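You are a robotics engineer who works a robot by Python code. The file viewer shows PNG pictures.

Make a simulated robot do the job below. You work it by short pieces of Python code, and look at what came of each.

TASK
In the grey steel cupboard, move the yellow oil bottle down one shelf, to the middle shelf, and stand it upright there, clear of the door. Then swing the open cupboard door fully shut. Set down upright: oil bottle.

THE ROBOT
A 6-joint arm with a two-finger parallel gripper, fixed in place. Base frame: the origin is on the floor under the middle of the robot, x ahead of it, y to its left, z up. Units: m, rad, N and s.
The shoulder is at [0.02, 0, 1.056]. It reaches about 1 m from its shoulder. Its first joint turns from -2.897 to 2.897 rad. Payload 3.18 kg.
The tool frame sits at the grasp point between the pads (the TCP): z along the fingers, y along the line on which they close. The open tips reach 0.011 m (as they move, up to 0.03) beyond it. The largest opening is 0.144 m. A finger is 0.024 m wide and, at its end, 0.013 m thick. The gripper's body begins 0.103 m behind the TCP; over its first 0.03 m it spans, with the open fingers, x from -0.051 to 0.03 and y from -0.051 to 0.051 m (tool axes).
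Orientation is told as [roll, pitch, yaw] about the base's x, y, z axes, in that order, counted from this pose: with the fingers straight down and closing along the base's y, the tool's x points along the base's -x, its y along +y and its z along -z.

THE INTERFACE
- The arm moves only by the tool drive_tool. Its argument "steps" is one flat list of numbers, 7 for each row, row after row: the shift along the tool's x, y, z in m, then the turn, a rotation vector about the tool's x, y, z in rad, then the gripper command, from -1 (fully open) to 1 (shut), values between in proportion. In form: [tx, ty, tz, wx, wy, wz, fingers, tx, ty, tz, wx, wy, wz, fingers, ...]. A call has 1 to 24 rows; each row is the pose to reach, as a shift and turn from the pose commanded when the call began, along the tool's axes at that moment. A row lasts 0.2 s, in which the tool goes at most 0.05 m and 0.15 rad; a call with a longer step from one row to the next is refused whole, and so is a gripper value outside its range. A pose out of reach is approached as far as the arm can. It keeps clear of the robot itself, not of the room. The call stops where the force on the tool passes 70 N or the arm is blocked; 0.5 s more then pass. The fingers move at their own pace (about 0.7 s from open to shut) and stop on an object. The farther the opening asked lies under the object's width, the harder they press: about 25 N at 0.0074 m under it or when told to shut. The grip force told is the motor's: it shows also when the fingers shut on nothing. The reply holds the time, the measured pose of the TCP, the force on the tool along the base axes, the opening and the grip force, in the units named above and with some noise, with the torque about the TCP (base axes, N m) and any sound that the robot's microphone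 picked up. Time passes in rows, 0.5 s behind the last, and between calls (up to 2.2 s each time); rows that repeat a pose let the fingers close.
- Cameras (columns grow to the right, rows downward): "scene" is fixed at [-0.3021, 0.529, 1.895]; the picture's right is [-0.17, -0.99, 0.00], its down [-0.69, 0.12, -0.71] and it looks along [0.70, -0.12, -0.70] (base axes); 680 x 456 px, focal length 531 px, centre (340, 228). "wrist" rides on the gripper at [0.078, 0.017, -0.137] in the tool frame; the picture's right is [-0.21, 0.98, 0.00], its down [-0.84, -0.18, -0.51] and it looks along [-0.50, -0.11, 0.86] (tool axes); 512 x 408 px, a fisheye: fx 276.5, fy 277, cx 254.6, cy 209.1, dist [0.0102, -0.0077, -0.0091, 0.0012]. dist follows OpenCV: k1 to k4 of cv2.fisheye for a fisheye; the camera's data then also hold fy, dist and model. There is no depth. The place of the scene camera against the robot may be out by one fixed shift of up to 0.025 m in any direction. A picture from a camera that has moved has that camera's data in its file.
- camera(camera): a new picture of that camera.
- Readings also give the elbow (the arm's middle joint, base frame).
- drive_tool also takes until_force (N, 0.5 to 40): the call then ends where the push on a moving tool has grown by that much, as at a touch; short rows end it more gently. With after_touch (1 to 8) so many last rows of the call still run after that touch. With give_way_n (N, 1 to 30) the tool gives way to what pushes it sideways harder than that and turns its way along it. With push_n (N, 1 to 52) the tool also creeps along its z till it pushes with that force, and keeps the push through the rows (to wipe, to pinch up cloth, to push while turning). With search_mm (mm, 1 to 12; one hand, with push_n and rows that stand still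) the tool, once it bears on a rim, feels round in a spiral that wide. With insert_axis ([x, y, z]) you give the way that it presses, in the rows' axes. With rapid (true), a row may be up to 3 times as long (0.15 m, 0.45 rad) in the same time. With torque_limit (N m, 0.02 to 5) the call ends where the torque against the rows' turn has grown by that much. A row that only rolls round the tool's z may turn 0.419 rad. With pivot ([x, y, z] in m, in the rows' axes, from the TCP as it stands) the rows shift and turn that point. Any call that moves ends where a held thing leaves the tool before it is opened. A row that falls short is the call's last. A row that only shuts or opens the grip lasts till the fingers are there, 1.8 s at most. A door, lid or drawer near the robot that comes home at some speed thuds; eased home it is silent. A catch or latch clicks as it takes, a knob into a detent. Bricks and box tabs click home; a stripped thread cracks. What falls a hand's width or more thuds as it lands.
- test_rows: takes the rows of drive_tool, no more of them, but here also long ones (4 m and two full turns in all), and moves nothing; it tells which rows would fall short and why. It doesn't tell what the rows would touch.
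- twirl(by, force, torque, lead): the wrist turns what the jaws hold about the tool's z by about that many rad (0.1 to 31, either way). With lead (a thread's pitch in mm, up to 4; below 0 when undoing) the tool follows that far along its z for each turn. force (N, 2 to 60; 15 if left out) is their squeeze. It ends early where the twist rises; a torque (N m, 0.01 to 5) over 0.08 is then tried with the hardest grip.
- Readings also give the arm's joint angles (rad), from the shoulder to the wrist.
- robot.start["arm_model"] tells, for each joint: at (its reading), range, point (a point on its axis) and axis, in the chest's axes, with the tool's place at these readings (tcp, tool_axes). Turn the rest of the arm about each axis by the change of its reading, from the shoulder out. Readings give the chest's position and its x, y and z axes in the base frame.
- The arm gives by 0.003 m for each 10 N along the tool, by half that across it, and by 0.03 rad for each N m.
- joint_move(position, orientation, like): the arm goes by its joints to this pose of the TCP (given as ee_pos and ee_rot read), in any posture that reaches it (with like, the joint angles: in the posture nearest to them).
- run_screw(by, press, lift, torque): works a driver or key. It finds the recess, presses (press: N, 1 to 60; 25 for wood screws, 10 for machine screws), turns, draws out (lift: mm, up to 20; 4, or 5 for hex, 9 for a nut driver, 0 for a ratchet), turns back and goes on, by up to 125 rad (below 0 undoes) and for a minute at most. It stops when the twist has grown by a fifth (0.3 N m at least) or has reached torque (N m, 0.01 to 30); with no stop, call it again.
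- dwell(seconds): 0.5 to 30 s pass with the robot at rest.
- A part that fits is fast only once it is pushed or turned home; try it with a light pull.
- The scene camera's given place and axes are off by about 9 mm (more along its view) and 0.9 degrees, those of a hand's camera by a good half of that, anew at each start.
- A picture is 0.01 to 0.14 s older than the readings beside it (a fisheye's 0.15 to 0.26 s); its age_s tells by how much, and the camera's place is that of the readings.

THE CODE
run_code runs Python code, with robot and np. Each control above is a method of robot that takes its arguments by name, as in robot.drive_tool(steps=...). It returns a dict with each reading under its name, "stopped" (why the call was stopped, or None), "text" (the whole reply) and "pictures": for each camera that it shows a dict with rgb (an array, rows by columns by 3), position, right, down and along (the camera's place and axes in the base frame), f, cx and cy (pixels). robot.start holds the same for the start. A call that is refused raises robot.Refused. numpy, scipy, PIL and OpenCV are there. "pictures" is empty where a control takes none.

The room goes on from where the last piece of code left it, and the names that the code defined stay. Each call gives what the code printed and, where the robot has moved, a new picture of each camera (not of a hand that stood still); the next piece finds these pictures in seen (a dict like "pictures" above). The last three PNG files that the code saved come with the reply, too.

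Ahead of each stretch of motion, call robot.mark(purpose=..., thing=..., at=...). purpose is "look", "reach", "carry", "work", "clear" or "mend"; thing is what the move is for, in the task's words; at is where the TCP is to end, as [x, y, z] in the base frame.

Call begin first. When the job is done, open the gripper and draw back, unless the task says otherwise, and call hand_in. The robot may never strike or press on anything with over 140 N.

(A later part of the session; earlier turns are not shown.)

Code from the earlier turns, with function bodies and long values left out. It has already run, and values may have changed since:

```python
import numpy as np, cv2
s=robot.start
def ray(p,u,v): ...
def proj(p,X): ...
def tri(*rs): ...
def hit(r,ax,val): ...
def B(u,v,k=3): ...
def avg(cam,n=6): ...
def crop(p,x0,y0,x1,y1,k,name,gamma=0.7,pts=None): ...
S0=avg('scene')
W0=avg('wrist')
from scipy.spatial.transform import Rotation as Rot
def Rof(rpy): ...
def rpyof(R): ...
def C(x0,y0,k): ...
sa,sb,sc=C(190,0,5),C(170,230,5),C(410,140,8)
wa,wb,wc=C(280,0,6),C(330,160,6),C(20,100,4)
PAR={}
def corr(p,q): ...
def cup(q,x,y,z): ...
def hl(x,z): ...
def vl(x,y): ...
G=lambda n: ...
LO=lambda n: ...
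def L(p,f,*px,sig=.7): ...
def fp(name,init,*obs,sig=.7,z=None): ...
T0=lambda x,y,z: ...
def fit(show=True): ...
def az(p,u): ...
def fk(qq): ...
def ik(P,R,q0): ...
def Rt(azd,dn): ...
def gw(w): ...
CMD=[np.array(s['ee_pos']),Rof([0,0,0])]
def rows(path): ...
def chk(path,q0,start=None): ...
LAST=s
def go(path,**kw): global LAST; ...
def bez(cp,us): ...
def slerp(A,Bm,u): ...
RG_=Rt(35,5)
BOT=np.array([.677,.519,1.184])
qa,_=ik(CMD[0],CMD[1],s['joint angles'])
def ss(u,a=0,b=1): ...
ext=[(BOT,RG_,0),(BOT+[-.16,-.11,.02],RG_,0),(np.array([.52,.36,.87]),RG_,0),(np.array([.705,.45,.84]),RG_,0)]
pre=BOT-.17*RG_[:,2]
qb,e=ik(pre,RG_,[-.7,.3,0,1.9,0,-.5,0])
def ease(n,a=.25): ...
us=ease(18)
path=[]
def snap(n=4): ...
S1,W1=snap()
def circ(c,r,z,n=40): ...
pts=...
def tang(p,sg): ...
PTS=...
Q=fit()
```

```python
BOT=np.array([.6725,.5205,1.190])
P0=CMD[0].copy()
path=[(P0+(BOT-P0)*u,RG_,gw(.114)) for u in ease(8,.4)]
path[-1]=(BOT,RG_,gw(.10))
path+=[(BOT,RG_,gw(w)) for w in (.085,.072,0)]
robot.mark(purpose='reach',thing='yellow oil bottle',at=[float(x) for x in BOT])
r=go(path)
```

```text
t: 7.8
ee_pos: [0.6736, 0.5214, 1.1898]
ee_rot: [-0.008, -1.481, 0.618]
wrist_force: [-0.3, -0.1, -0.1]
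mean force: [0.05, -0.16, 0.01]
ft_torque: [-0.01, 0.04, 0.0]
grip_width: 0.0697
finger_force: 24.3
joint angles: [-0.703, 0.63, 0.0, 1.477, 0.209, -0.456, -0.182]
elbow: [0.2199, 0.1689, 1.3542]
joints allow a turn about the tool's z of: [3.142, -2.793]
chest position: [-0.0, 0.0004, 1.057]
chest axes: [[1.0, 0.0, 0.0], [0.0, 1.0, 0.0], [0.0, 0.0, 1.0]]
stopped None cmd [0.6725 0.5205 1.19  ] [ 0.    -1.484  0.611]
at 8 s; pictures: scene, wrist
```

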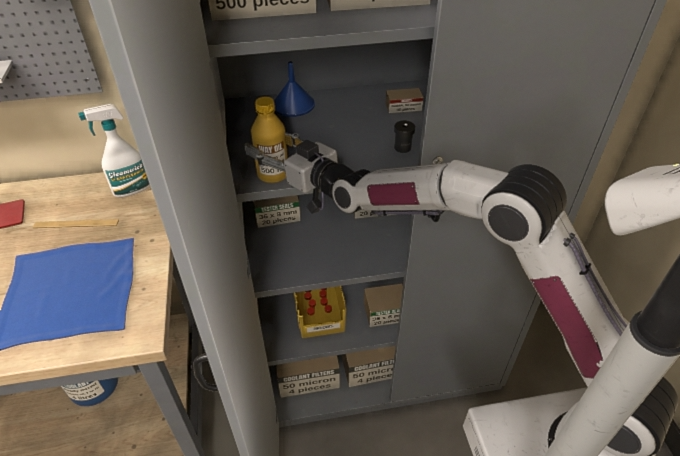

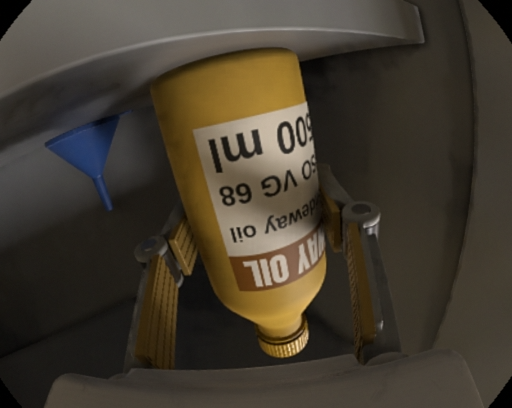

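```python
S2,W2=snap(3)
from scipy.interpolate import BSpline
def spl(cp,us,k=2):
    cp=np.array(cp,float);n=len(cp);kn=np.r_[[0]*k,np.linspace(0,1,n-k+1),[1]*k]
    P=BSpline(kn,cp,k)(np.linspace(0,1,800));l=np.r_[0,np.cumsum(np.linalg.norm(np.diff(P[:,:3],axis=0),axis=1))]
    return np.array([np.interp(np.array(us)*l[-1],l,P[:,i]) for i in range(cp.shape[1])]).T
hg=BOT[2]-Q['z3'];PL=np.array([.703,.47,Q['z2']+hg]);print(PL)
cp=[BOT,BOT+[0,0,.028],[.525,.43,1.22],[.52,.39,.875],PL+[0,0,.03],PL+[0,0,.016]]
path=[(P,RG_,1.) for P in spl(cp,ease(24,.25))]
chk(path,LAST['joint angles']);print(robot.test_rows(steps=rows(path))['text'])
crop(corr(W2,Q),0,0,512,408,2,'a.png',pts=circ(BOT,.036,Q['z3'])+circ(BOT,.036,1.235)+circ(BOT,.018,1.298))
```

```text
[0.703      0.47       0.84543875]
[0.672 0.52  1.193] d 0.003 r 0.000 g 1.00 [-0.7   0.62  1.48  0.21 -0.45 -0.18] e 0.000 wr [0.46 0.37 1.22] el [0.22 0.17 1.35]
[0.669 0.518 1.201] d 0.009 r 0.000 g 1.00 [-0.7   0.61  1.49  0.21 -0.44 -0.19] e 0.000 wr [0.45 0.37 1.22] el [0.21 0.17 1.36]
[0.659 0.512 1.209] d 0.015 r 0.000 g 1.00 [-0.71  0.57  1.53  0.22 -0.45 -0.19] e 0.000 wr [0.44 0.36 1.23] el [0.21 0.16 1.37]
[0.642 0.502 1.215] d 0.021 r 0.000 g 1.00 [-0.71  0.51  1.6   0.22 -0.47 -0.19] e 0.000 wr [0.42 0.35 1.24] el [0.19 0.15 1.38]
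[0.619 0.488 1.218] d 0.027 r 0.000 g 1.00 [-0.72  0.45  1.7   0.23 -0.51 -0.19] e 0.000 wr [0.4  0.34 1.24] el [0.17 0.14 1.39]
[0.591 0.471 1.219] d 0.033 r 0.000 g 1.00 [-0.73  0.38  1.82  0.23 -0.55 -0.19] e 0.000 wr [0.37 0.32 1.24] el [0.15 0.12 1.41]
[0.564 0.452 1.206] d 0.035 r 0.000 g 1.00 [-0.74  0.32  1.95  0.23 -0.63 -0.17] e 0.000 wr [0.35 0.3  1.23] el [0.14 0.11 1.42]
[0.545 0.438 1.18 ] d 0.035 r 0.000 g 1.00 [-0.75  0.32  2.06  0.21 -0.73 -0.14] e 0.000 wr [0.33 0.29 1.2 ] el [0.14 0.11 1.42]
[0.533 0.427 1.148] d 0.036 r 0.000 g 1.00 [-0.75  0.34  2.14  0.19 -0.84 -0.11] e 0.000 wr [0.32 0.28 1.17] el [0.14 0.12 1.41]
[0.527 0.42  1.114] d 0.036 r 0.000 g 1.00 [-0.75  0.4   2.2   0.17 -0.95 -0.09] e 0.000 wr [0.31 0.27 1.14] el [0.16 0.13 1.41]
[0.524 0.414 1.079] d 0.036 r 0.000 g 1.00 [-0.74  0.47  2.24  0.15 -1.05 -0.06] e 0.000 wr [0.31 0.26 1.1 ] el [0.18 0.14 1.39]
[0.522 0.41  1.043] d 0.036 r 0.000 g 1.00 [-0.73  0.55  2.26  0.13 -1.15 -0.04] e 0.000 wr [0.31 0.26 1.07] el [0.2  0.16 1.37]
[0.523 0.406 1.008] d 0.036 r 0.000 g 1.00 [-0.73  0.64  2.26  0.12 -1.25 -0.03] e 0.000 wr [0.31 0.25 1.03] el [0.22 0.18 1.35]
[0.527 0.404 0.973] d 0.036 r 0.000 g 1.00 [-0.71  0.74  2.25  0.11 -1.33 -0.02] e 0.000 wr [0.31 0.25 1.  ] el [0.24 0.19 1.32]
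[0.535 0.404 0.938] d 0.036 r 0.000 g 1.00 [-0.7   0.84  2.2   0.09 -1.38 -0.01] e 0.000 wr [0.32 0.25 0.96] el [0.26 0.21 1.29]
[0.551 0.407 0.906] d 0.036 r 0.000 g 1.00 [-0.68  0.93  2.13  0.07 -1.4  -0.01] e 0.000 wr [0.33 0.25 0.93] el [0.28 0.21 1.26]
[0.576 0.416 0.883] d 0.035 r 0.000 g 1.00 [-0.66  1.    2.02  0.05 -1.37 -0.01] e 0.000 wr [0.36 0.26 0.91] el [0.3  0.22 1.24]
[0.608 0.429 0.875] d 0.035 r 0.000 g 1.00 [-0.64  1.05  1.9   0.03 -1.29 -0.01] e 0.000 wr [0.39 0.28 0.9 ] el [0.31 0.22 1.22]
[0.638 0.442 0.875] d 0.033 r 0.000 g 1.00 [-0.62  1.07  1.79  0.01 -1.2  -0.  ] e 0.000 wr [0.42 0.29 0.9 ] el [0.32 0.21 1.21]
[0.663 0.452 0.874] d 0.027 r 0.000 g 1.00 [-0.61  1.1   1.68  0.   -1.13 -0.  ] e 0.000 wr [0.45 0.3  0.9 ] el [0.32 0.21 1.2 ]
[0.682 0.461 0.872] d 0.021 r 0.000 g 1.00 [-0.61  1.13  1.6  -0.01 -1.08  0.  ] e 0.000 wr [0.46 0.31 0.89] el [0.33 0.21 1.19]
[0.695 0.467 0.868] d 0.015 r 0.000 g 1.00 [-0.6   1.16  1.54 -0.01 -1.04  0.  ] e 0.000 wr [0.48 0.31 0.89] el [0.33 0.21 1.18]
[0.702 0.47  0.864] d 0.009 r 0.000 g 1.00 [-0.6   1.18  1.5  -0.01 -1.02  0.01] e 0.000 wr [0.48 0.32 0.89] el [0.33 0.21 1.17]
[0.703 0.47  0.861] d 0.003 r 0.000 g 1.00 [-0.6   1.19  1.49 -0.01 -1.02  0.01] e 0.000 wr [0.49 0.32 0.88] el [0.33 0.21 1.17]
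every row is in reach
at 8 s; pictures: scene, wrist, a.png
```

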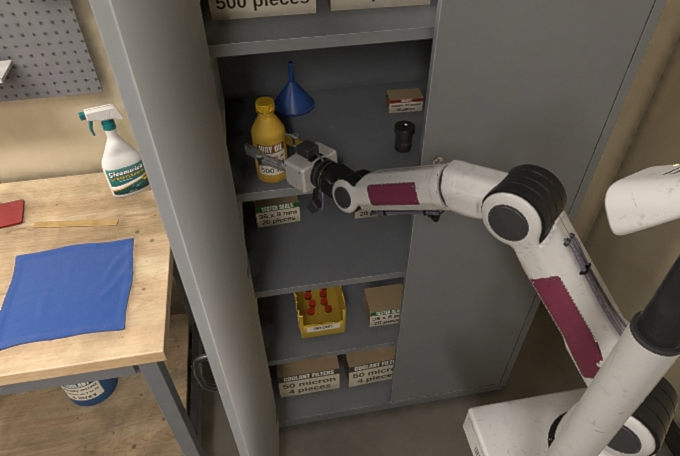

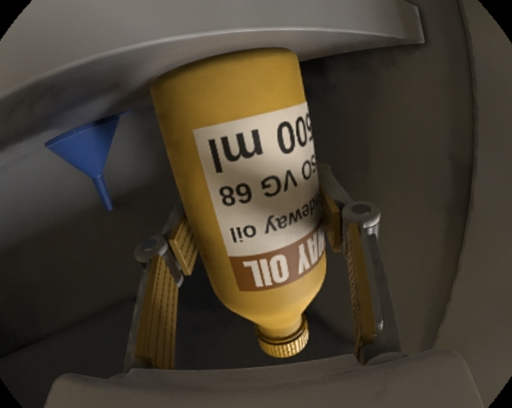

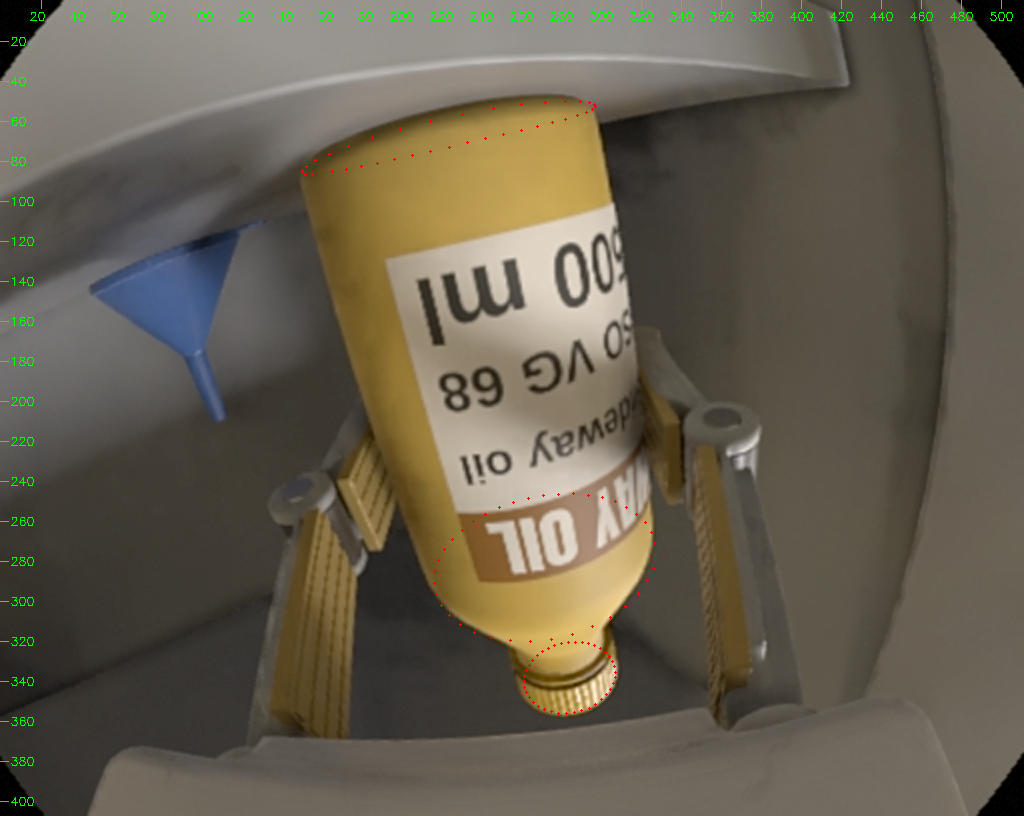

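```python
cp=[BOT,BOT+[0,0,.03],[.515,.425,1.228],[.52,.39,.875],PL+[0,0,.03],PL+[0,0,.015]]
path=[(P,RG_,1.) for P in spl(cp,ease(24,.25))]
robot.mark(purpose='carry',thing='yellow oil bottle',at=[float(x) for x in PL])
r=go(path)
S3,W3=snap(3)
pts=[cup(Q,Q['xs'],y,z) for y in np.linspace(.2,.62,60) for z in (Q['z2'],Q['z2']-Q['th'],Q['z3']-Q['th'])]+[[Q[b+'x'],Q[b+'y'],Q['z2']] for b in('b1','b2')]+[[Q[b+'x'],Q[b+'y'],Q[b+'z']] for b in('b3','b4')]
c=CMD[0]
crop(corr(W3,Q),0,0,512,408,3,'a.png',pts=pts+circ(c,.036,c[2]-hg)+circ(c,.018,c[2]+.108))
```

```text
t: 13.1
ee_pos: [0.7033, 0.4712, 0.8593]
ee_rot: [-0.005, -1.482, 0.615]
wrist_force: [0.0, 0.3, -3.7]
ft_torque: [0.02, -0.02, -0.04]
grip_width: 0.0697
finger_force: 24.6
joint angles: [-0.6, 1.19, 0.0, 1.485, -0.012, -1.014, 0.005]
elbow: [0.3319, 0.2119, 1.1649]
joints allow a turn about the tool's z of: [2.967, -2.967]
chest position: [0.0001, 0.0004, 1.057]
chest axes: [[1.0, 0.0, 0.0], [0.0, 1.0, 0.0], [0.0, 0.0, 1.0]]
stopped None cmd [0.703  0.47   0.8604] [ 0.    -1.484  0.611]
at 13 s; pictures: scene, wrist, a.png
```

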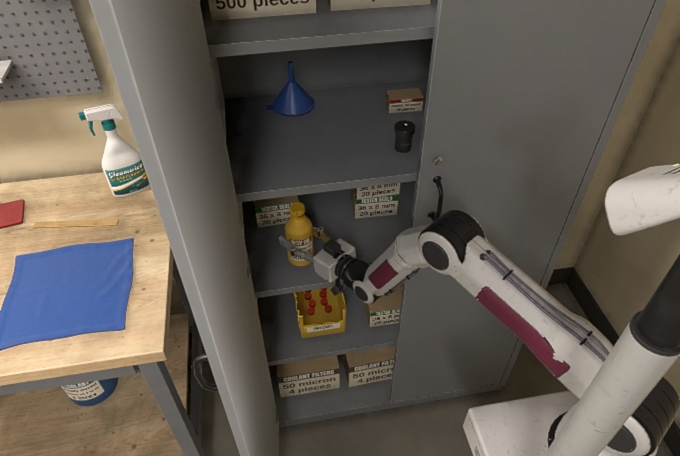

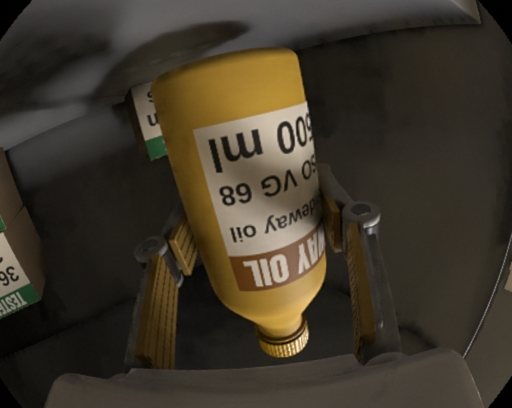

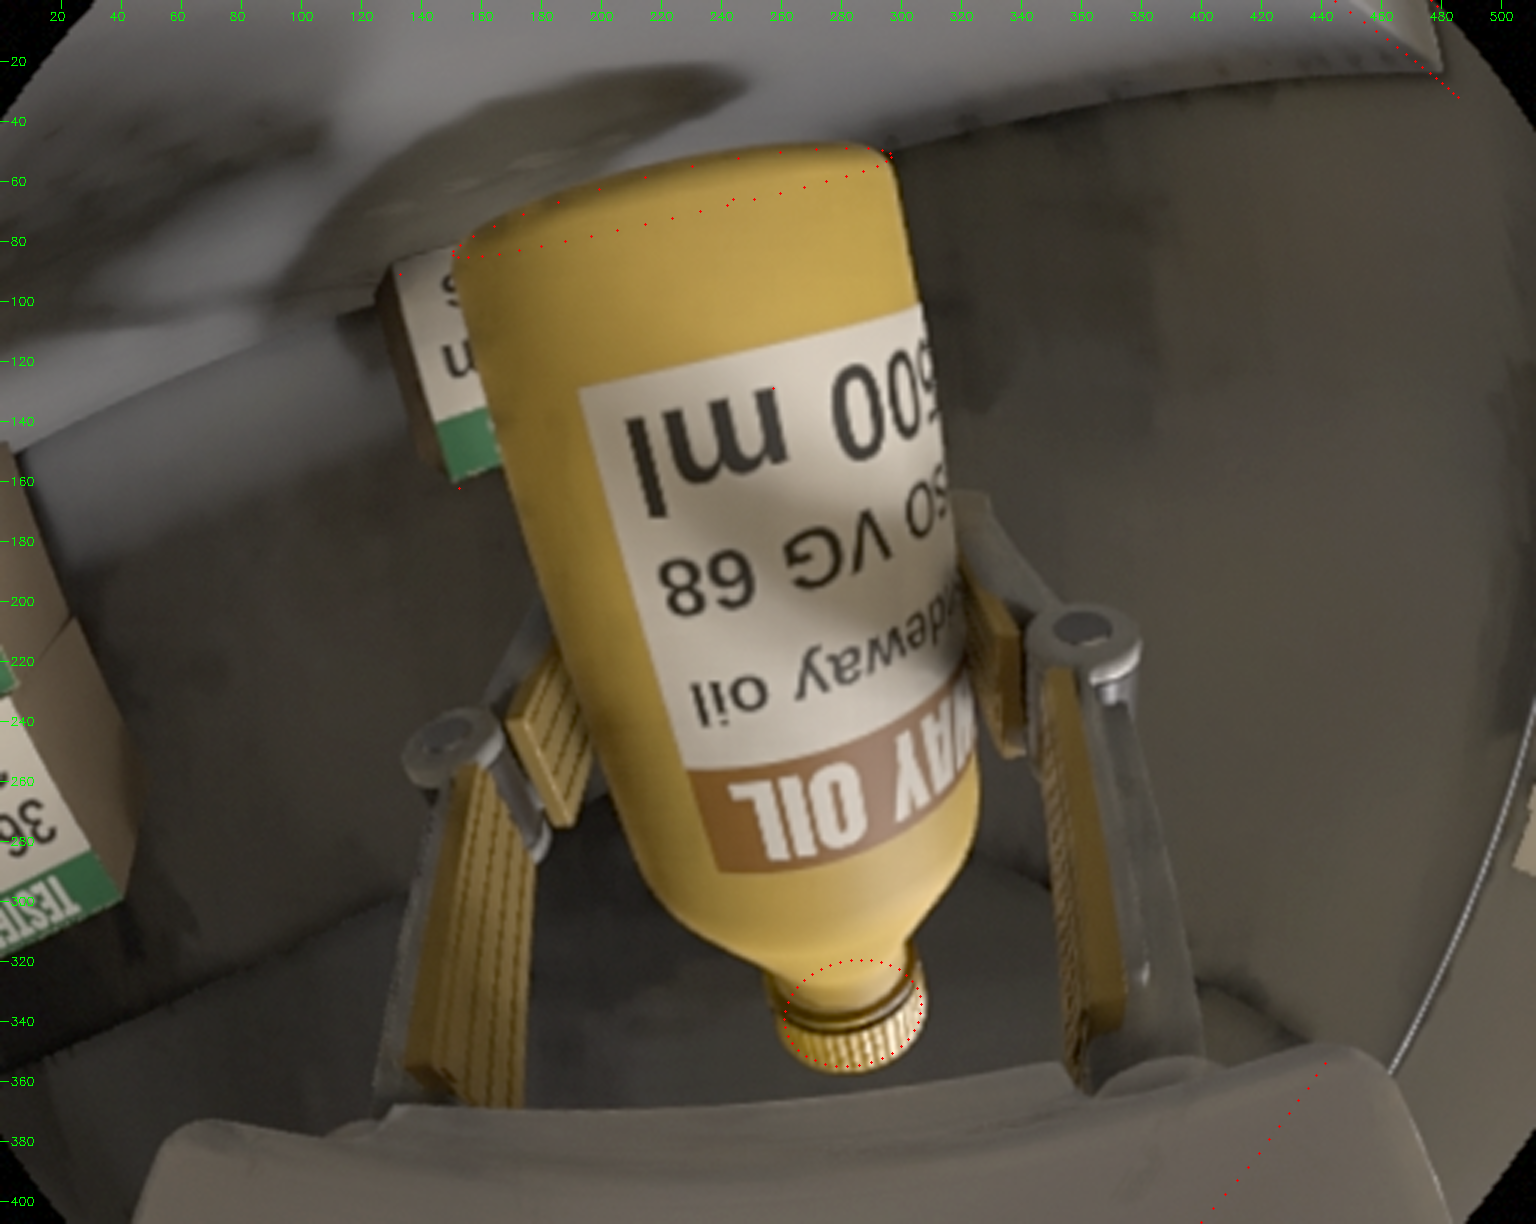

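```python
P0=CMD[0].copy()
path=[(P0-[0,0,d],RG_,1.) for d in (.004,.009,.013,.016,.018,.02,.022,.024,.026)]
robot.mark(purpose='carry',thing='yellow oil bottle',at=[.703,.47,.842])
r=go(path,until_force=4)
```

```text
t: 15.3
ee_pos: [0.7052, 0.4706, 0.8424]
ee_rot: [-0.007, -1.481, 0.618]
wrist_force: [0.3, -0.3, -0.4]
ft_torque: [0.01, -0.02, 0.04]
grip_width: 0.0697
finger_force: 24.8
joint angles: [-0.599, 1.23, 0.0, 1.459, -0.014, -1.03, 0.005]
elbow: [0.3356, 0.2179, 1.1521]
joints allow a turn about the tool's z of: [2.967, -2.967]
chest position: [-0.0, 0.0004, 1.057]
chest axes: [[1.0, 0.0, 0.0], [0.0, 1.0, 0.0], [0.0, 0.0, 1.0]]
stopped in row 8: the force on the tool changed by as much as was asked; the commanded pose now lies on the row's line, as far along as the tool got
stopped stopped in row 8: the force on the tool changed by as much as was asked; the commanded pose now lies on the row's line, as far along as the tool got cmd [0.7052 0.4706 0.8424] [-0.007 -1.481  0.618]
at 15 s; pictures: scene, wrist
```

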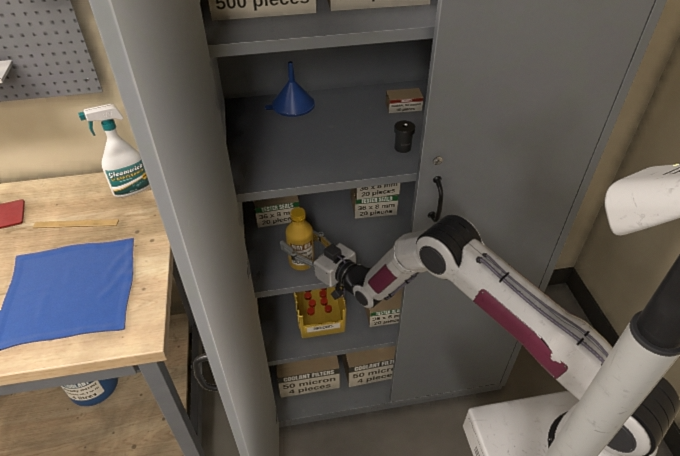

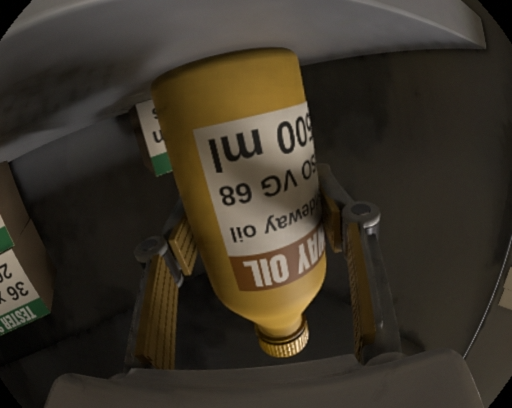

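```python
CMD[:]=[np.array([.703,.47,.8424]),RG_.copy()]
def jp(qq):
    P,R,_=fk(qq);return (P,Rot.from_matrix(R).as_matrix(),gw(.114))
q0=np.array(LAST['joint angles'])
for q2,q4 in [(.8,1.5),(.5,1.8),(.3,2.2),(1.2,1.3)]:
    pa=[jp(q0+(np.array([-.8,q2,0,q4,0,-.6,0])-q0)*u) for u in (.5,1)]
    a=np.arange(1.0,2.01,.05)
    pa+=[jp([-x,q2,0,q4,0,-.6,0]) for x in a]
    print(q2,q4,'row3=1.0 step .05',robot.test_rows(steps=rows(pa))['text'])
```

```text
0.8 1.5 row3=1.0 step .05 would fall short: row 17, 18, 19, 20, 21, 22, 23 (row 17: the arm would meet the robot's body; short by 0.041 m and 0.052 rad; no clear posture reaches the last pose from here)
0.5 1.8 row3=1.0 step .05 would fall short: row 15, 16, 17, 18, 19, 20, 21, 22, 23 (row 15: the arm would meet the robot's body; short by 0.013 m and 0.017 rad; no clear posture reaches the last pose from here)
0.3 2.2 row3=1.0 step .05 would fall short: row 15, 16, 17, 18, 19, 20, 21, 22, 23 (row 15: the arm would meet the robot's body; short by 0.011 m and 0.017 rad; no clear posture reaches the last pose from here)
1.2 1.3 row3=1.0 step .05 would fall short: row 17, 18, 19, 20, 21, 22, 23 (row 17: the arm would meet the robot's body; short by 0.04 m and 0.052 rad; no clear posture reaches the last pose from here)
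at 15 s; pictures: scene, wrist
```

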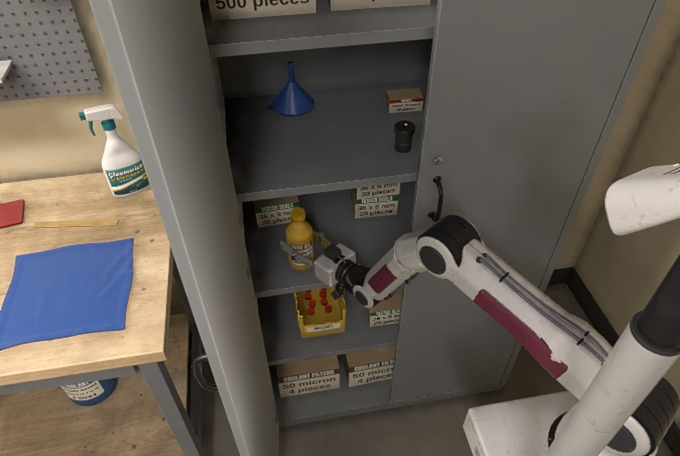

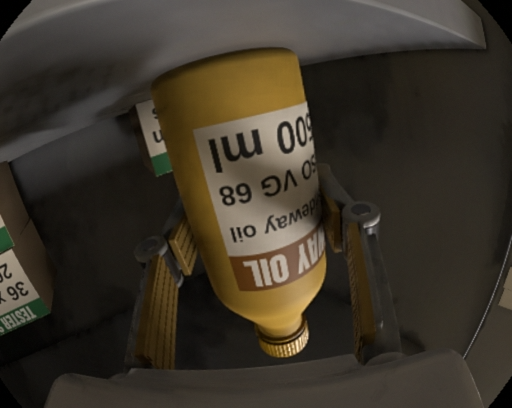

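```python
def intool(W,u,y):
    o,d=ray(corr(W,Q),*u);o=W['R'].T@(o-W['tcp']);d=W['R'].T@d;return hit((o,d),1,y)
print([intool(W1,B(*u),y) for u,y in [((1043,495),.058),((1045,592),.058),((490,597),-.058),((528,686),-.058),((445,868),-.058),((1152,758),.058)]])
H=np.array([.587,.622]);DW=.421;WO=.116;TZ=.018
def doorpose(al,psi,dn,sd,gap=0,z=.905):
    # al: azimuth free edge->hinge; left pad's leading corner lies sd past the door's outer corner
    a=np.radians(al);p=np.radians(psi);e=np.array([np.cos(a),np.sin(a)]);n=np.array([-e[1],e[0]])
    corner=H-DW*e;R=Rt(psi,dn);h=np.array([np.cos(p),np.sin(p)]);l=np.array([-h[1],h[0]])
    tip=corner+(sd*h+gap*l if psi>al else sd*e+gap*n)
    return np.r_[tip,z]-R@np.array([-.012,WO/2,TZ]),R,gw(.114)
def sweep(al):
    psi=np.interp(al,[-6,20,45,70,90],[29,20,2,-8,-10]);sd=np.interp(al,[-6,20,90],[.03,.032,.034])
    return doorpose(al,psi,40,sd)
preh=doorpose(-5.3,52,36,-.035,gap=.022)
P0=CMD[0].copy();back=P0-.10*RG_[:,2]
cp=[np.r_[P0,35,5],np.r_[P0-.19*RG_[:,2],35,5],[.33,.46,.90,54,24],np.r_[preh[0],52,36]]
X=spl(cp,ease(21,.25))
path=[(P0,RG_,gw(.09)),(P0,RG_,gw(.114)),(P0,RG_,gw(.114))]+[(x[:3],Rt(x[3],x[4]),gw(.114)) for x in X]
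qq=chk(path,LAST['joint angles'])
print([(P+R@np.array([-.012,.071,.018]))[:2].round(3).tolist() for P,R,g in path[3:]])
print(robot.test_rows(steps=rows(path))['text'])
ext=[doorpose(-5.3,42,38,.01,gap=.02),doorpose(-5.3,33,40,.028,gap=.012)]+[sweep(a) for a in [-5.3,5,12,20,30,40,50,60,70,80,90]]
chk(ext,qq,path[-1][:2])
print(robot.test_rows(steps=rows(path[5::3]+ext))['text'],len(path[5::3]))
```

```text
[array([0.012 , 0.058 , 0.0159]), array([-0.0115,  0.058 ,  0.0184]), array([ 0.0119, -0.058 ,  0.0167]), array([-0.0118, -0.058 ,  0.0176]), array([-0.0095, -0.058 , -0.0414]), array([-0.0074,  0.058 , -0.0428])]
[0.703 0.47  0.842] d 0.000 r 0.000 g -0.25 [-0.6   1.23  1.46 -0.01 -1.04  0.01] e 0.000 wr [0.49 0.32 0.87] el [0.34 0.22 1.15]
[0.703 0.47  0.842] d 0.000 r 0.000 g -0.58 [-0.6   1.23  1.46 -0.01 -1.04  0.01] e 0.000 wr [0.49 0.32 0.87] el [0.34 0.22 1.15]
[0.703 0.47  0.842] d 0.000 r 0.000 g -0.58 [-0.6   1.23  1.46 -0.01 -1.04  0.01] e 0.000 wr [0.49 0.32 0.87] el [0.34 0.22 1.15]
[0.7   0.468 0.843] d 0.004 r 0.000 g -0.58 [-0.6   1.22  1.48 -0.01 -1.05  0.01] e 0.000 wr [0.48 0.32 0.87] el [0.34 0.22 1.15]
[0.691 0.462 0.844] d 0.011 r 0.000 g -0.58 [-0.6   1.21  1.53 -0.01 -1.08  0.01] e 0.000 wr [0.47 0.31 0.87] el [0.34 0.22 1.16]
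[0.675 0.451 0.845] d 0.019 r 0.002 g -0.58 [-0.6   1.18  1.61 -0.02 -1.13  0.01] e 0.000 wr [0.46 0.3  0.87] el [0.33 0.21 1.17]
[0.652 0.438 0.848] d 0.026 r 0.005 g -0.58 [-0.6   1.14  1.72 -0.02 -1.2   0.  ] e 0.000 wr [0.44 0.29 0.87] el [0.33 0.21 1.19]
[0.623 0.423 0.852] d 0.034 r 0.011 g -0.58 [-0.6   1.1   1.84 -0.02 -1.28  0.  ] e 0.000 wr [0.41 0.27 0.88] el [0.32 0.21 1.2 ]
[0.586 0.408 0.856] d 0.039 r 0.020 g -0.58 [-0.62  1.06  1.98 -0.02 -1.36  0.  ] e 0.000 wr [0.37 0.25 0.89] el [0.31 0.21 1.22]
[0.549 0.399 0.862] d 0.039 r 0.031 g -0.58 [-0.64  1.01  2.11 -0.02 -1.42  0.  ] e 0.000 wr [0.34 0.24 0.9 ] el [0.3  0.21 1.23]
[0.51  0.395 0.867] d 0.039 r 0.044 g -0.58 [-0.67  0.96  2.23 -0.02 -1.45 -0.  ] e 0.000 wr [0.31 0.23 0.91] el [0.29 0.21 1.25]
[0.471 0.4   0.874] d 0.039 r 0.059 g -0.58 [-0.72  0.91  2.32 -0.01 -1.45 -0.  ] e 0.000 wr [0.28 0.23 0.93] el [0.27 0.22 1.27]
[0.435 0.413 0.88 ] d 0.039 r 0.072 g -0.58 [-0.78  0.85  2.38 -0.   -1.41 -0.  ] e 0.000 wr [0.25 0.23 0.95] el [0.25 0.23 1.29]
[0.4   0.43  0.886] d 0.039 r 0.068 g -0.58 [-0.86  0.79  2.42  0.03 -1.33  0.  ] e 0.000 wr [0.23 0.24 0.97] el [0.22 0.23 1.31]
[0.366 0.449 0.891] d 0.039 r 0.058 g -0.58 [-0.96  0.74  2.44  0.1  -1.25  0.  ] e 0.000 wr [0.2  0.26 0.98] el [0.19 0.24 1.32]
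[0.332 0.47  0.895] d 0.039 r 0.052 g -0.58 [-1.06  0.69  2.44  0.18 -1.16 -0.  ] e 0.000 wr [0.18 0.28 1.  ] el [0.16 0.24 1.34]
[0.3   0.491 0.898] d 0.039 r 0.047 g -0.58 [-1.16  0.65  2.42  0.28 -1.05 -0.02] e 0.000 wr [0.15 0.3  1.01] el [0.13 0.25 1.35]
[0.267 0.514 0.9  ] d 0.039 r 0.044 g -0.58 [-1.27  0.62  2.38  0.39 -0.95 -0.06] e 0.000 wr [0.12 0.33 1.03] el [0.1  0.25 1.35]
[0.236 0.537 0.902] d 0.039 r 0.042 g -0.58 [-1.36  0.6   2.32  0.52 -0.85 -0.12] e 0.000 wr [0.1  0.36 1.04] el [0.07 0.25 1.36]
[0.209 0.557 0.904] d 0.034 r 0.034 g -0.58 [-1.44  0.6   2.26  0.65 -0.77 -0.2 ] e 0.000 wr [0.07 0.38 1.05] el [0.05 0.25 1.36]
[0.188 0.573 0.905] d 0.026 r 0.026 g -0.58 [-1.49  0.6   2.21  0.76 -0.71 -0.27] e 0.000 wr [0.05 0.4  1.05] el [0.04 0.25 1.36]
[0.173 0.585 0.905] d 0.019 r 0.019 g -0.58 [-1.52  0.61  2.16  0.85 -0.68 -0.34] e 0.000 wr [0.04 0.41 1.06] el [0.03 0.26 1.36]
[0.164 0.592 0.906] d 0.011 r 0.011 g -0.58 [-1.54  0.61  2.14  0.9  -0.66 -0.38] e 0.000 wr [0.03 0.42 1.06] el [0.03 0.26 1.36]
[0.161 0.594 0.906] d 0.004 r 0.004 g -0.58 [-1.55  0.61  2.13  0.92 -0.65 -0.4 ] e 0.000 wr [0.03 0.42 1.06] el [0.03 0.26 1.36]
[[0.675, 0.537], [0.665, 0.531], [0.65, 0.52], [0.627, 0.507], [0.597, 0.492], [0.56, 0.477], [0.52, 0.467], [0.48, 0.463], [0.439, 0.466], [0.399, 0.477], [0.362, 0.493], [0.326, 0.512], [0.291, 0.531], [0.257, 0.552], [0.225, 0.575], [0.193, 0.598], [0.166, 0.618], [0.145, 0.634], [0.13, 0.645], [0.122, 0.653], [0.119, 0.655]]
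every row is in reach
[0.185 0.625 0.907] d 0.039 r 0.178 g -0.58 [-1.55  0.68  1.92  1.33 -0.64 -0.69] e 0.000 wr [0.03 0.48 1.07] el [0.03 0.28 1.34]
[0.198 0.626 0.907] d 0.014 r 0.161 g -0.58 [-1.56  0.71  1.8   1.62 -0.69 -0.87] e 0.000 wr [0.03 0.51 1.08] el [0.02 0.29 1.33]
[0.203 0.614 0.907] d 0.013 r 0.074 g -0.58 [-1.56  0.72  1.8   1.68 -0.74 -0.86] e 0.000 wr [0.02 0.52 1.08] el [0.02 0.29 1.33]
[0.201 0.537 0.907] d 0.077 r 0.062 g -0.58 [-1.58  0.61  2.04  1.6  -0.77 -0.66] e 0.000 wr [0.02 0.45 1.08] el [0.02 0.26 1.36]
[0.207 0.485 0.907] d 0.052 r 0.042 g -0.58 [-1.57  0.55  2.19  1.55 -0.79 -0.54] e 0.000 wr [0.02 0.41 1.08] el [0.02 0.24 1.37]
[0.221 0.427 0.907] d 0.059 r 0.048 g -0.58 [-1.54  0.49  2.34  1.47 -0.8  -0.41] e 0.000 wr [0.03 0.36 1.08] el [0.03 0.22 1.39]
[0.242 0.366 0.907] d 0.064 r 0.126 g -0.58 [-1.5   0.44  2.45  1.49 -0.83 -0.32] e 0.000 wr [0.04 0.32 1.08] el [0.03 0.2  1.4 ]
[0.274 0.313 0.907] d 0.062 r 0.126 g -0.58 [-1.4   0.42  2.53  1.47 -0.84 -0.25] e 0.000 wr [0.07 0.29 1.08] el [0.05 0.19 1.4 ]
[0.316 0.267 0.907] d 0.062 r 0.098 g -0.58 [-1.24  0.4   2.57  1.39 -0.83 -0.23] e 0.003 wr [0.11 0.27 1.08] el [0.08 0.18 1.4 ]
[0.368 0.23  0.907] d 0.063 r 0.070 g -0.58 [-1.04  0.4   2.57  1.25 -0.81 -0.22] e 0.002 wr [0.17 0.25 1.08] el [0.12 0.16 1.4 ]
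[0.425 0.203 0.907] d 0.063 r 0.070 g -0.58 [-0.85  0.43  2.5   1.17 -0.77 -0.26] e 0.000 wr [0.22 0.23 1.08] el [0.15 0.15 1.4 ]
[0.489 0.187 0.907] d 0.066 r 0.017 g -0.58 [-0.68  0.47  2.38  1.08 -0.7  -0.33] e 0.000 wr [0.29 0.22 1.08] el [0.19 0.13 1.39]
[0.556 0.182 0.907] d 0.067 r 0.017 g -0.58 [-0.57  0.54  2.21  1.09 -0.63 -0.46] e 0.000 wr [0.36 0.22 1.08] el [0.22 0.13 1.37]
would fall short: row 16, 17 (row 16: joint 3 at its end (1 is at the shoulder); short by 0.012 m and 0.017 rad; another posture of the arm reaches the last pose) 7
at 15 s; pictures: scene, wrist
```

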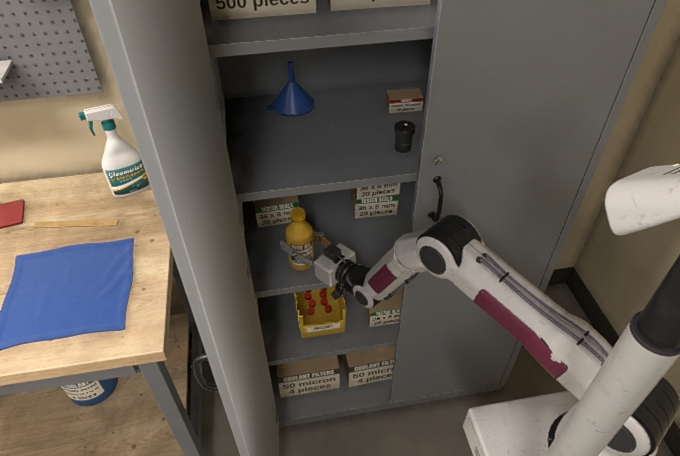

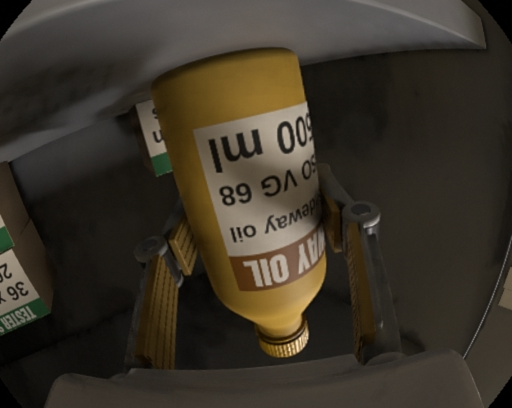

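```python
from scipy.interpolate import PchipInterpolator as PI
def sweep(al,gap=0):
    psi=float(PI([-8,20,45,65,95],[30,18,-6,-14,-12])(al));sd=np.interp(al,[-6,20,90],[.03,.032,.034])
    dn=float(PI([-8,20,52,95],[41,47,47,32])(al))
    return doorpose(al,psi,dn,sd,gap=gap,z=.895)
preh=doorpose(-5.3,52,38,-.04,gap=.026,z=.895)
cp=[np.r_[P0,35,5],np.r_[P0-.19*RG_[:,2],35,5],[.27,.47,.893,56,28],np.r_[preh[0],52,38]]
X=spl(cp,ease(21,.25))
path=[(P0,RG_,gw(.09)),(P0,RG_,gw(.114)),(P0,RG_,gw(.114))]+[(x[:3],Rt(x[3],x[4]),gw(.114)) for x in X]
qq=chk(path,LAST['joint angles'])
print([(P+R@np.array([-.012,.071,.018]))[:2].round(3).tolist() for P,R,g in path[3:]])
print(robot.test_rows(steps=rows(path))['text'])
ext=[doorpose(-5.3,42,40,.01,gap=.02,z=.895),doorpose(-5.3,33,41,.028,gap=.012,z=.895)]+[sweep(a) for a in [-5.3,5,12,20,30,40,47,54,60,70,80,90]]
chk(ext,qq,path[-1][:2])
print(robot.test_rows(steps=rows(path[5::3]+ext))['text'],len(path[5::3]))
```

```text
[0.703 0.47  0.842] d 0.000 r 0.000 g -0.25 [-0.6   1.23  1.46 -0.01 -1.04  0.01] e 0.000 wr [0.49 0.32 0.87] el [0.34 0.22 1.15]
[0.703 0.47  0.842] d 0.000 r 0.000 g -0.58 [-0.6   1.23  1.46 -0.01 -1.04  0.01] e 0.000 wr [0.49 0.32 0.87] el [0.34 0.22 1.15]
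[0.703 0.47  0.842] d 0.000 r 0.000 g -0.58 [-0.6   1.23  1.46 -0.01 -1.04  0.01] e 0.000 wr [0.49 0.32 0.87] el [0.34 0.22 1.15]
[0.7   0.468 0.843] d 0.004 r 0.000 g -0.58 [-0.6   1.22  1.48 -0.01 -1.05  0.01] e 0.000 wr [0.48 0.32 0.87] el [0.34 0.22 1.15]
[0.691 0.462 0.844] d 0.011 r 0.000 g -0.58 [-0.6   1.21  1.53 -0.01 -1.08  0.01] e 0.000 wr [0.47 0.31 0.87] el [0.34 0.22 1.16]
[0.675 0.451 0.845] d 0.019 r 0.002 g -0.58 [-0.6   1.18  1.61 -0.02 -1.13  0.01] e 0.000 wr [0.46 0.3  0.87] el [0.33 0.21 1.17]
[0.652 0.438 0.848] d 0.027 r 0.005 g -0.58 [-0.6   1.14  1.72 -0.02 -1.2   0.  ] e 0.000 wr [0.44 0.29 0.87] el [0.33 0.21 1.19]
[0.621 0.424 0.851] d 0.034 r 0.012 g -0.58 [-0.61  1.1   1.85 -0.02 -1.28  0.  ] e 0.000 wr [0.41 0.27 0.88] el [0.32 0.21 1.2 ]
[0.584 0.41  0.855] d 0.040 r 0.022 g -0.58 [-0.62  1.05  1.99 -0.02 -1.35  0.  ] e 0.000 wr [0.37 0.25 0.89] el [0.31 0.21 1.22]
[0.545 0.401 0.86 ] d 0.040 r 0.032 g -0.58 [-0.65  1.01  2.11 -0.02 -1.41  0.  ] e 0.000 wr [0.34 0.24 0.9 ] el [0.3  0.21 1.23]
[0.506 0.398 0.864] d 0.040 r 0.043 g -0.58 [-0.68  0.97  2.23 -0.01 -1.45 -0.  ] e 0.000 wr [0.3  0.23 0.91] el [0.29 0.22 1.25]
[0.467 0.4   0.869] d 0.040 r 0.054 g -0.58 [-0.73  0.92  2.32  0.01 -1.46  0.  ] e 0.000 wr [0.27 0.23 0.93] el [0.27 0.23 1.26]
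[0.428 0.409 0.874] d 0.040 r 0.064 g -0.58 [-0.8   0.87  2.4   0.03 -1.44  0.  ] e 0.000 wr [0.24 0.23 0.94] el [0.25 0.23 1.28]
[0.391 0.423 0.878] d 0.040 r 0.070 g -0.58 [-0.88  0.82  2.45  0.06 -1.38  0.01] e 0.000 wr [0.22 0.24 0.96] el [0.22 0.24 1.3 ]
[0.355 0.44  0.882] d 0.040 r 0.066 g -0.58 [-0.97  0.76  2.48  0.11 -1.3   0.01] e 0.000 wr [0.19 0.25 0.98] el [0.19 0.25 1.32]
[0.321 0.459 0.886] d 0.040 r 0.059 g -0.58 [-1.07  0.71  2.48  0.18 -1.2   0.01] e 0.000 wr [0.17 0.27 0.99] el [0.16 0.25 1.33]
[0.287 0.48  0.889] d 0.040 r 0.054 g -0.58 [-1.18  0.66  2.46  0.27 -1.09 -0.01] e 0.000 wr [0.14 0.29 1.01] el [0.12 0.25 1.34]
[0.255 0.503 0.891] d 0.040 r 0.050 g -0.58 [-1.28  0.63  2.42  0.38 -0.97 -0.04] e 0.000 wr [0.11 0.32 1.02] el [0.09 0.25 1.35]
[0.224 0.527 0.893] d 0.040 r 0.046 g -0.58 [-1.38  0.6   2.36  0.51 -0.85 -0.1 ] e 0.000 wr [0.09 0.35 1.03] el [0.07 0.25 1.36]
[0.198 0.55  0.895] d 0.034 r 0.038 g -0.58 [-1.45  0.6   2.28  0.65 -0.76 -0.19] e 0.000 wr [0.07 0.37 1.04] el [0.05 0.25 1.36]
[0.179 0.568 0.896] d 0.027 r 0.029 g -0.58 [-1.5   0.6   2.22  0.77 -0.69 -0.28] e 0.000 wr [0.05 0.4  1.05] el [0.04 0.25 1.36]
[0.166 0.582 0.896] d 0.019 r 0.021 g -0.58 [-1.53  0.61  2.16  0.87 -0.65 -0.35] e 0.000 wr [0.04 0.41 1.06] el [0.03 0.26 1.36]
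[0.158 0.59  0.897] d 0.011 r 0.013 g -0.58 [-1.55  0.62  2.13  0.93 -0.63 -0.4 ] e 0.000 wr [0.03 0.42 1.06] el [0.03 0.26 1.36]
[0.155 0.593 0.897] d 0.004 r 0.004 g -0.58 [-1.56  0.62  2.12  0.96 -0.62 -0.42] e 0.000 wr [0.03 0.43 1.06] el [0.02 0.26 1.35]
[[0.675, 0.537], [0.665, 0.531], [0.649, 0.52], [0.626, 0.507], [0.595, 0.492], [0.557, 0.478], [0.517, 0.469], [0.476, 0.465], [0.435, 0.467], [0.394, 0.474], [0.354, 0.487], [0.316, 0.502], [0.279, 0.52], [0.244, 0.54], [0.211, 0.563], [0.18, 0.587], [0.154, 0.61], [0.136, 0.629], [0.123, 0.642], [0.115, 0.651], [0.112, 0.653]]
every row is in reach
[0.185 0.625 0.897] d 0.044 r 0.178 g -0.58 [-1.54  0.69  1.9   1.37 -0.6  -0.73] e 0.000 wr [0.03 0.49 1.07] el [0.03 0.28 1.34]
[0.198 0.626 0.898] d 0.014 r 0.158 g -0.58 [-1.55  0.73  1.8   1.62 -0.68 -0.87] e 0.000 wr [0.03 0.52 1.07] el [0.03 0.29 1.32]
[0.204 0.615 0.898] d 0.013 r 0.063 g -0.58 [-1.55  0.72  1.79  1.7  -0.7  -0.89] e 0.000 wr [0.03 0.52 1.08] el [0.03 0.29 1.33]
[0.202 0.537 0.899] d 0.077 r 0.080 g -0.58 [-1.54  0.6   2.02  1.67 -0.68 -0.77] e 0.000 wr [0.03 0.45 1.09] el [0.03 0.25 1.36]
[0.207 0.485 0.9  ] d 0.053 r 0.065 g -0.58 [-1.53  0.53  2.16  1.66 -0.68 -0.69] e 0.000 wr [0.04 0.41 1.09] el [0.03 0.23 1.38]
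[0.219 0.427 0.9  ] d 0.059 r 0.081 g -0.58 [-1.5   0.46  2.29  1.63 -0.69 -0.58] e 0.000 wr [0.05 0.37 1.09] el [0.04 0.21 1.39]
[0.238 0.367 0.9  ] d 0.063 r 0.162 g -0.58 [-1.46  0.42  2.39  1.67 -0.72 -0.49] e 0.000 wr [0.06 0.34 1.09] el [0.04 0.19 1.4 ]
[0.266 0.315 0.9  ] d 0.059 r 0.191 g -0.58 [-1.37  0.4   2.43  1.74 -0.75 -0.45] e 0.000 wr [0.08 0.32 1.09] el [0.06 0.19 1.4 ]
[0.294 0.283 0.9  ] d 0.043 r 0.086 g -0.58 [-1.27  0.39  2.46  1.71 -0.75 -0.43] e 0.000 wr [0.11 0.31 1.09] el [0.07 0.18 1.41]
[0.327 0.255 0.9  ] d 0.043 r 0.066 g -0.58 [-1.15  0.39  2.47  1.66 -0.73 -0.42] e 0.000 wr [0.15 0.29 1.09] el [0.1  0.17 1.41]
[0.359 0.235 0.9  ] d 0.038 r 0.043 g -0.58 [-1.05  0.4   2.46  1.59 -0.72 -0.42] e 0.000 wr [0.18 0.28 1.09] el [0.11 0.16 1.4 ]
[0.42  0.207 0.899] d 0.067 r 0.047 g -0.58 [-0.87  0.44  2.43  1.39 -0.72 -0.38] e 0.000 wr [0.23 0.25 1.08] el [0.15 0.16 1.4 ]
[0.485 0.189 0.897] d 0.068 r 0.070 g -0.58 [-0.73  0.52  2.35  1.2  -0.75 -0.34] e 0.000 wr [0.29 0.24 1.07] el [0.19 0.15 1.38]
[0.553 0.183 0.895] d 0.068 r 0.088 g -0.58 [-0.63  0.61  2.23  1.06 -0.79 -0.32] e 0.000 wr [0.34 0.23 1.05] el [0.23 0.15 1.36]
every row is in reach 7
at 15 s; pictures: scene, wrist
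```

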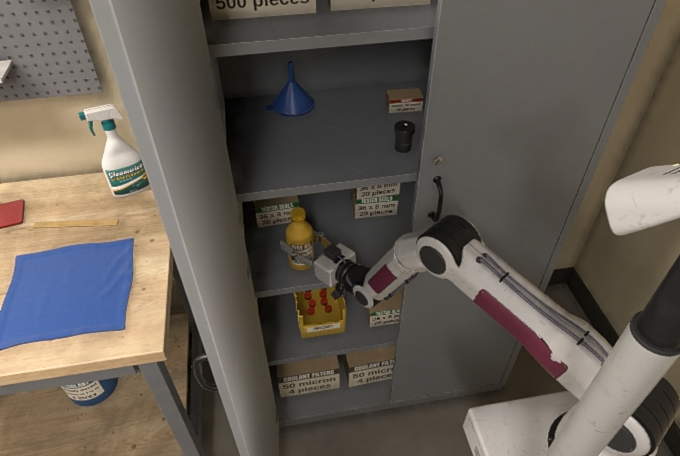

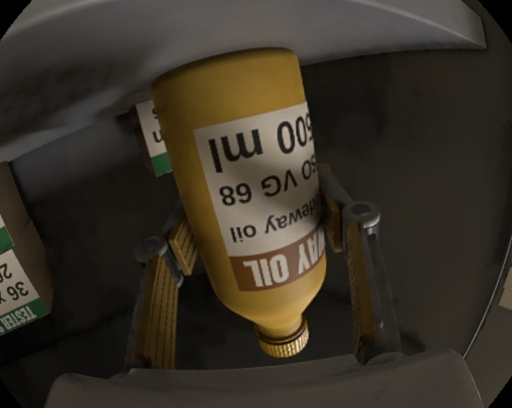

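```python
back=P0-.125*RG_[:,2]
path=[(P0,RG_,gw(.09)),(P0,RG_,gw(.114)),(P0,RG_,gw(.114))]+[(P0+(back-P0)*u,RG_,gw(.114)) for u in ease(7,.45)]
robot.mark(purpose='clear',thing='yellow oil bottle',at=[float(x) for x in back])
r=go(path)
S4,W4=snap(3)
cp=[np.r_[back,35,5],[.50,.385,.865,39,9],[.27,.47,.893,56,28],np.r_[preh[0],52,38]]
path=[(x[:3],Rt(x[3],x[4]),gw(.114)) for x in spl(cp,ease(18,.28))]
qq=chk(path,LAST['joint angles'])
print([(P+R@np.array([-.012,.071,.018]))[:2].round(3).tolist() for P,R,g in path])
print(robot.test_rows(steps=rows(path))['text'])
```

```text
t: 18.2
ee_pos: [0.6025, 0.3984, 0.8528]
ee_rot: [-0.007, -1.482, 0.616]
wrist_force: [0.5, 0.6, -0.7]
ft_torque: [0.01, -0.01, 0.03]
grip_width: 0.1135
finger_force: 0.1
joint angles: [-0.592, 1.084, 0.0, 1.946, -0.019, -1.37, 0.002]
elbow: [0.3222, 0.2047, 1.2063]
joints allow a turn about the tool's z of: [2.967, -2.967]
chest position: [-0.0, 0.0004, 1.057]
chest axes: [[1.0, 0.0, 0.0], [0.0, 1.0, 0.0], [0.0, 0.0, 1.0]]
stopped None cmd [0.601  0.3986 0.8533] [ 0.    -1.484  0.611]
[0.597 0.398 0.854] d 0.004 r 0.004 g -0.58 [-0.6   1.08  1.96 -0.02 -1.38  0.  ] e 0.000 wr [0.38 0.25 0.88] el [0.32 0.21 1.21]
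[0.586 0.397 0.855] d 0.012 r 0.012 g -0.58 [-0.6   1.07  2.   -0.02 -1.4   0.  ] e 0.000 wr [0.37 0.24 0.88] el [0.32 0.21 1.21]
[0.566 0.396 0.857] d 0.019 r 0.021 g -0.58 [-0.62  1.04  2.06 -0.02 -1.42  0.  ] e 0.000 wr [0.35 0.24 0.89] el [0.31 0.21 1.22]
[0.539 0.395 0.86 ] d 0.027 r 0.033 g -0.58 [-0.64  1.01  2.14 -0.02 -1.44 -0.  ] e 0.000 wr [0.33 0.23 0.9 ] el [0.3  0.21 1.23]
[0.505 0.398 0.865] d 0.035 r 0.047 g -0.58 [-0.68  0.97  2.23 -0.01 -1.46 -0.  ] e 0.000 wr [0.3  0.23 0.91] el [0.29 0.22 1.25]
[0.466 0.404 0.869] d 0.039 r 0.059 g -0.58 [-0.74  0.92  2.32  0.01 -1.45  0.  ] e 0.000 wr [0.27 0.23 0.93] el [0.27 0.23 1.26]
[0.428 0.413 0.874] d 0.039 r 0.064 g -0.58 [-0.8   0.87  2.39  0.03 -1.43  0.  ] e 0.000 wr [0.25 0.23 0.94] el [0.25 0.23 1.28]
[0.391 0.425 0.878] d 0.039 r 0.068 g -0.58 [-0.88  0.81  2.44  0.06 -1.37  0.01] e 0.000 wr [0.22 0.24 0.96] el [0.22 0.24 1.3 ]
[0.355 0.44  0.882] d 0.039 r 0.067 g -0.58 [-0.96  0.76  2.48  0.1  -1.3   0.01] e 0.000 wr [0.19 0.25 0.98] el [0.19 0.25 1.32]
[0.321 0.458 0.886] d 0.039 r 0.060 g -0.58 [-1.06  0.71  2.49  0.17 -1.2   0.01] e 0.000 wr [0.17 0.27 0.99] el [0.16 0.25 1.33]
[0.287 0.478 0.889] d 0.039 r 0.053 g -0.58 [-1.17  0.66  2.47  0.26 -1.09 -0.  ] e 0.000 wr [0.14 0.29 1.01] el [0.13 0.25 1.34]
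[0.256 0.501 0.891] d 0.039 r 0.048 g -0.58 [-1.27  0.62  2.43  0.37 -0.97 -0.04] e 0.000 wr [0.12 0.32 1.02] el [0.1  0.25 1.35]
[0.225 0.525 0.893] d 0.039 r 0.045 g -0.58 [-1.37  0.6   2.36  0.5  -0.86 -0.1 ] e 0.000 wr [0.09 0.34 1.03] el [0.07 0.25 1.36]
[0.199 0.549 0.895] d 0.035 r 0.039 g -0.58 [-1.45  0.6   2.29  0.64 -0.76 -0.18] e 0.000 wr [0.07 0.37 1.04] el [0.05 0.25 1.36]
[0.179 0.568 0.896] d 0.027 r 0.030 g -0.58 [-1.5   0.6   2.22  0.77 -0.69 -0.27] e 0.000 wr [0.05 0.4  1.05] el [0.04 0.25 1.36]
[0.166 0.581 0.896] d 0.019 r 0.022 g -0.58 [-1.53  0.61  2.16  0.87 -0.65 -0.35] e 0.000 wr [0.04 0.41 1.06] el [0.03 0.26 1.36]
[0.158 0.59  0.897] d 0.012 r 0.013 g -0.58 [-1.55  0.62  2.13  0.93 -0.63 -0.4 ] e 0.000 wr [0.03 0.42 1.06] el [0.03 0.26 1.36]
[0.155 0.593 0.897] d 0.004 r 0.004 g -0.58 [-1.56  0.62  2.12  0.96 -0.62 -0.42] e 0.000 wr [0.03 0.43 1.06] el [0.02 0.26 1.35]
[[0.572, 0.467], [0.56, 0.466], [0.54, 0.464], [0.511, 0.464], [0.475, 0.465], [0.434, 0.47], [0.393, 0.478], [0.354, 0.489], [0.315, 0.502], [0.279, 0.519], [0.244, 0.538], [0.212, 0.561], [0.181, 0.585], [0.155, 0.609], [0.136, 0.628], [0.123, 0.642], [0.115, 0.65], [0.112, 0.653]]
every row is in reach
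at 18 s; pictures: scene, wrist
```

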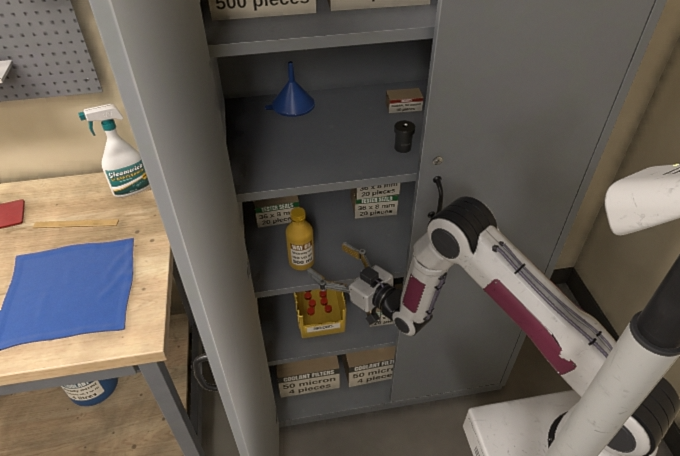

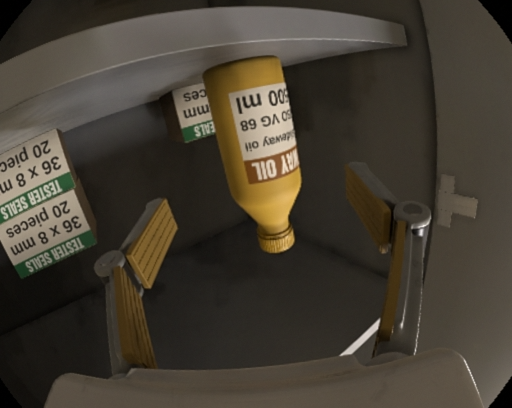

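```python
robot.mark(purpose='reach',thing='open cupboard door',at=[float(x) for x in preh[0]])
r=go(path)
S5,W5=snap(4)
def doorpts(al,zs):
    a=np.radians(al);e=np.array([np.cos(a),np.sin(a)]);n=np.array([-e[1],e[0]]);c=H-DW*e
    return [np.r_[c-t*n,z] for t in(0,.02) for z in zs]
crop(corr(W5,Q),0,0,512,408,3,'a.png',pts=doorpts(-5.3,np.arange(.1,1.3,.02)))
crop(corr(S5,Q),170,300,400,456,6,'b.png',pts=[CMD[0]+CMD[1]@np.array([x,y,.018]) for x in(-.012,.012) for y in(-.057,.057)])
```

```text
t: 22.2
ee_pos: [0.1559, 0.5924, 0.8957]
ee_rot: [-0.008, -0.909, 0.914]
wrist_force: [0.5, 0.0, -0.7]
ft_torque: [0.01, -0.01, -0.04]
grip_width: 0.1135
finger_force: 0.0
joint angles: [-1.557, 0.625, 0.0, 2.117, 0.956, -0.628, -0.419]
elbow: [0.0211, 0.2597, 1.3526]
joints allow a turn about the tool's z of: [3.316, -2.618]
chest position: [-0.0, 0.0004, 1.057]
chest axes: [[1.0, 0.0, 0.0], [0.0, 1.0, 0.0], [0.0, 0.0, 1.0]]
stopped None cmd [0.1551 0.5927 0.8966] [-0.    -0.908  0.908]
at 22 s; pictures: scene, wrist, a.png, b.png
```

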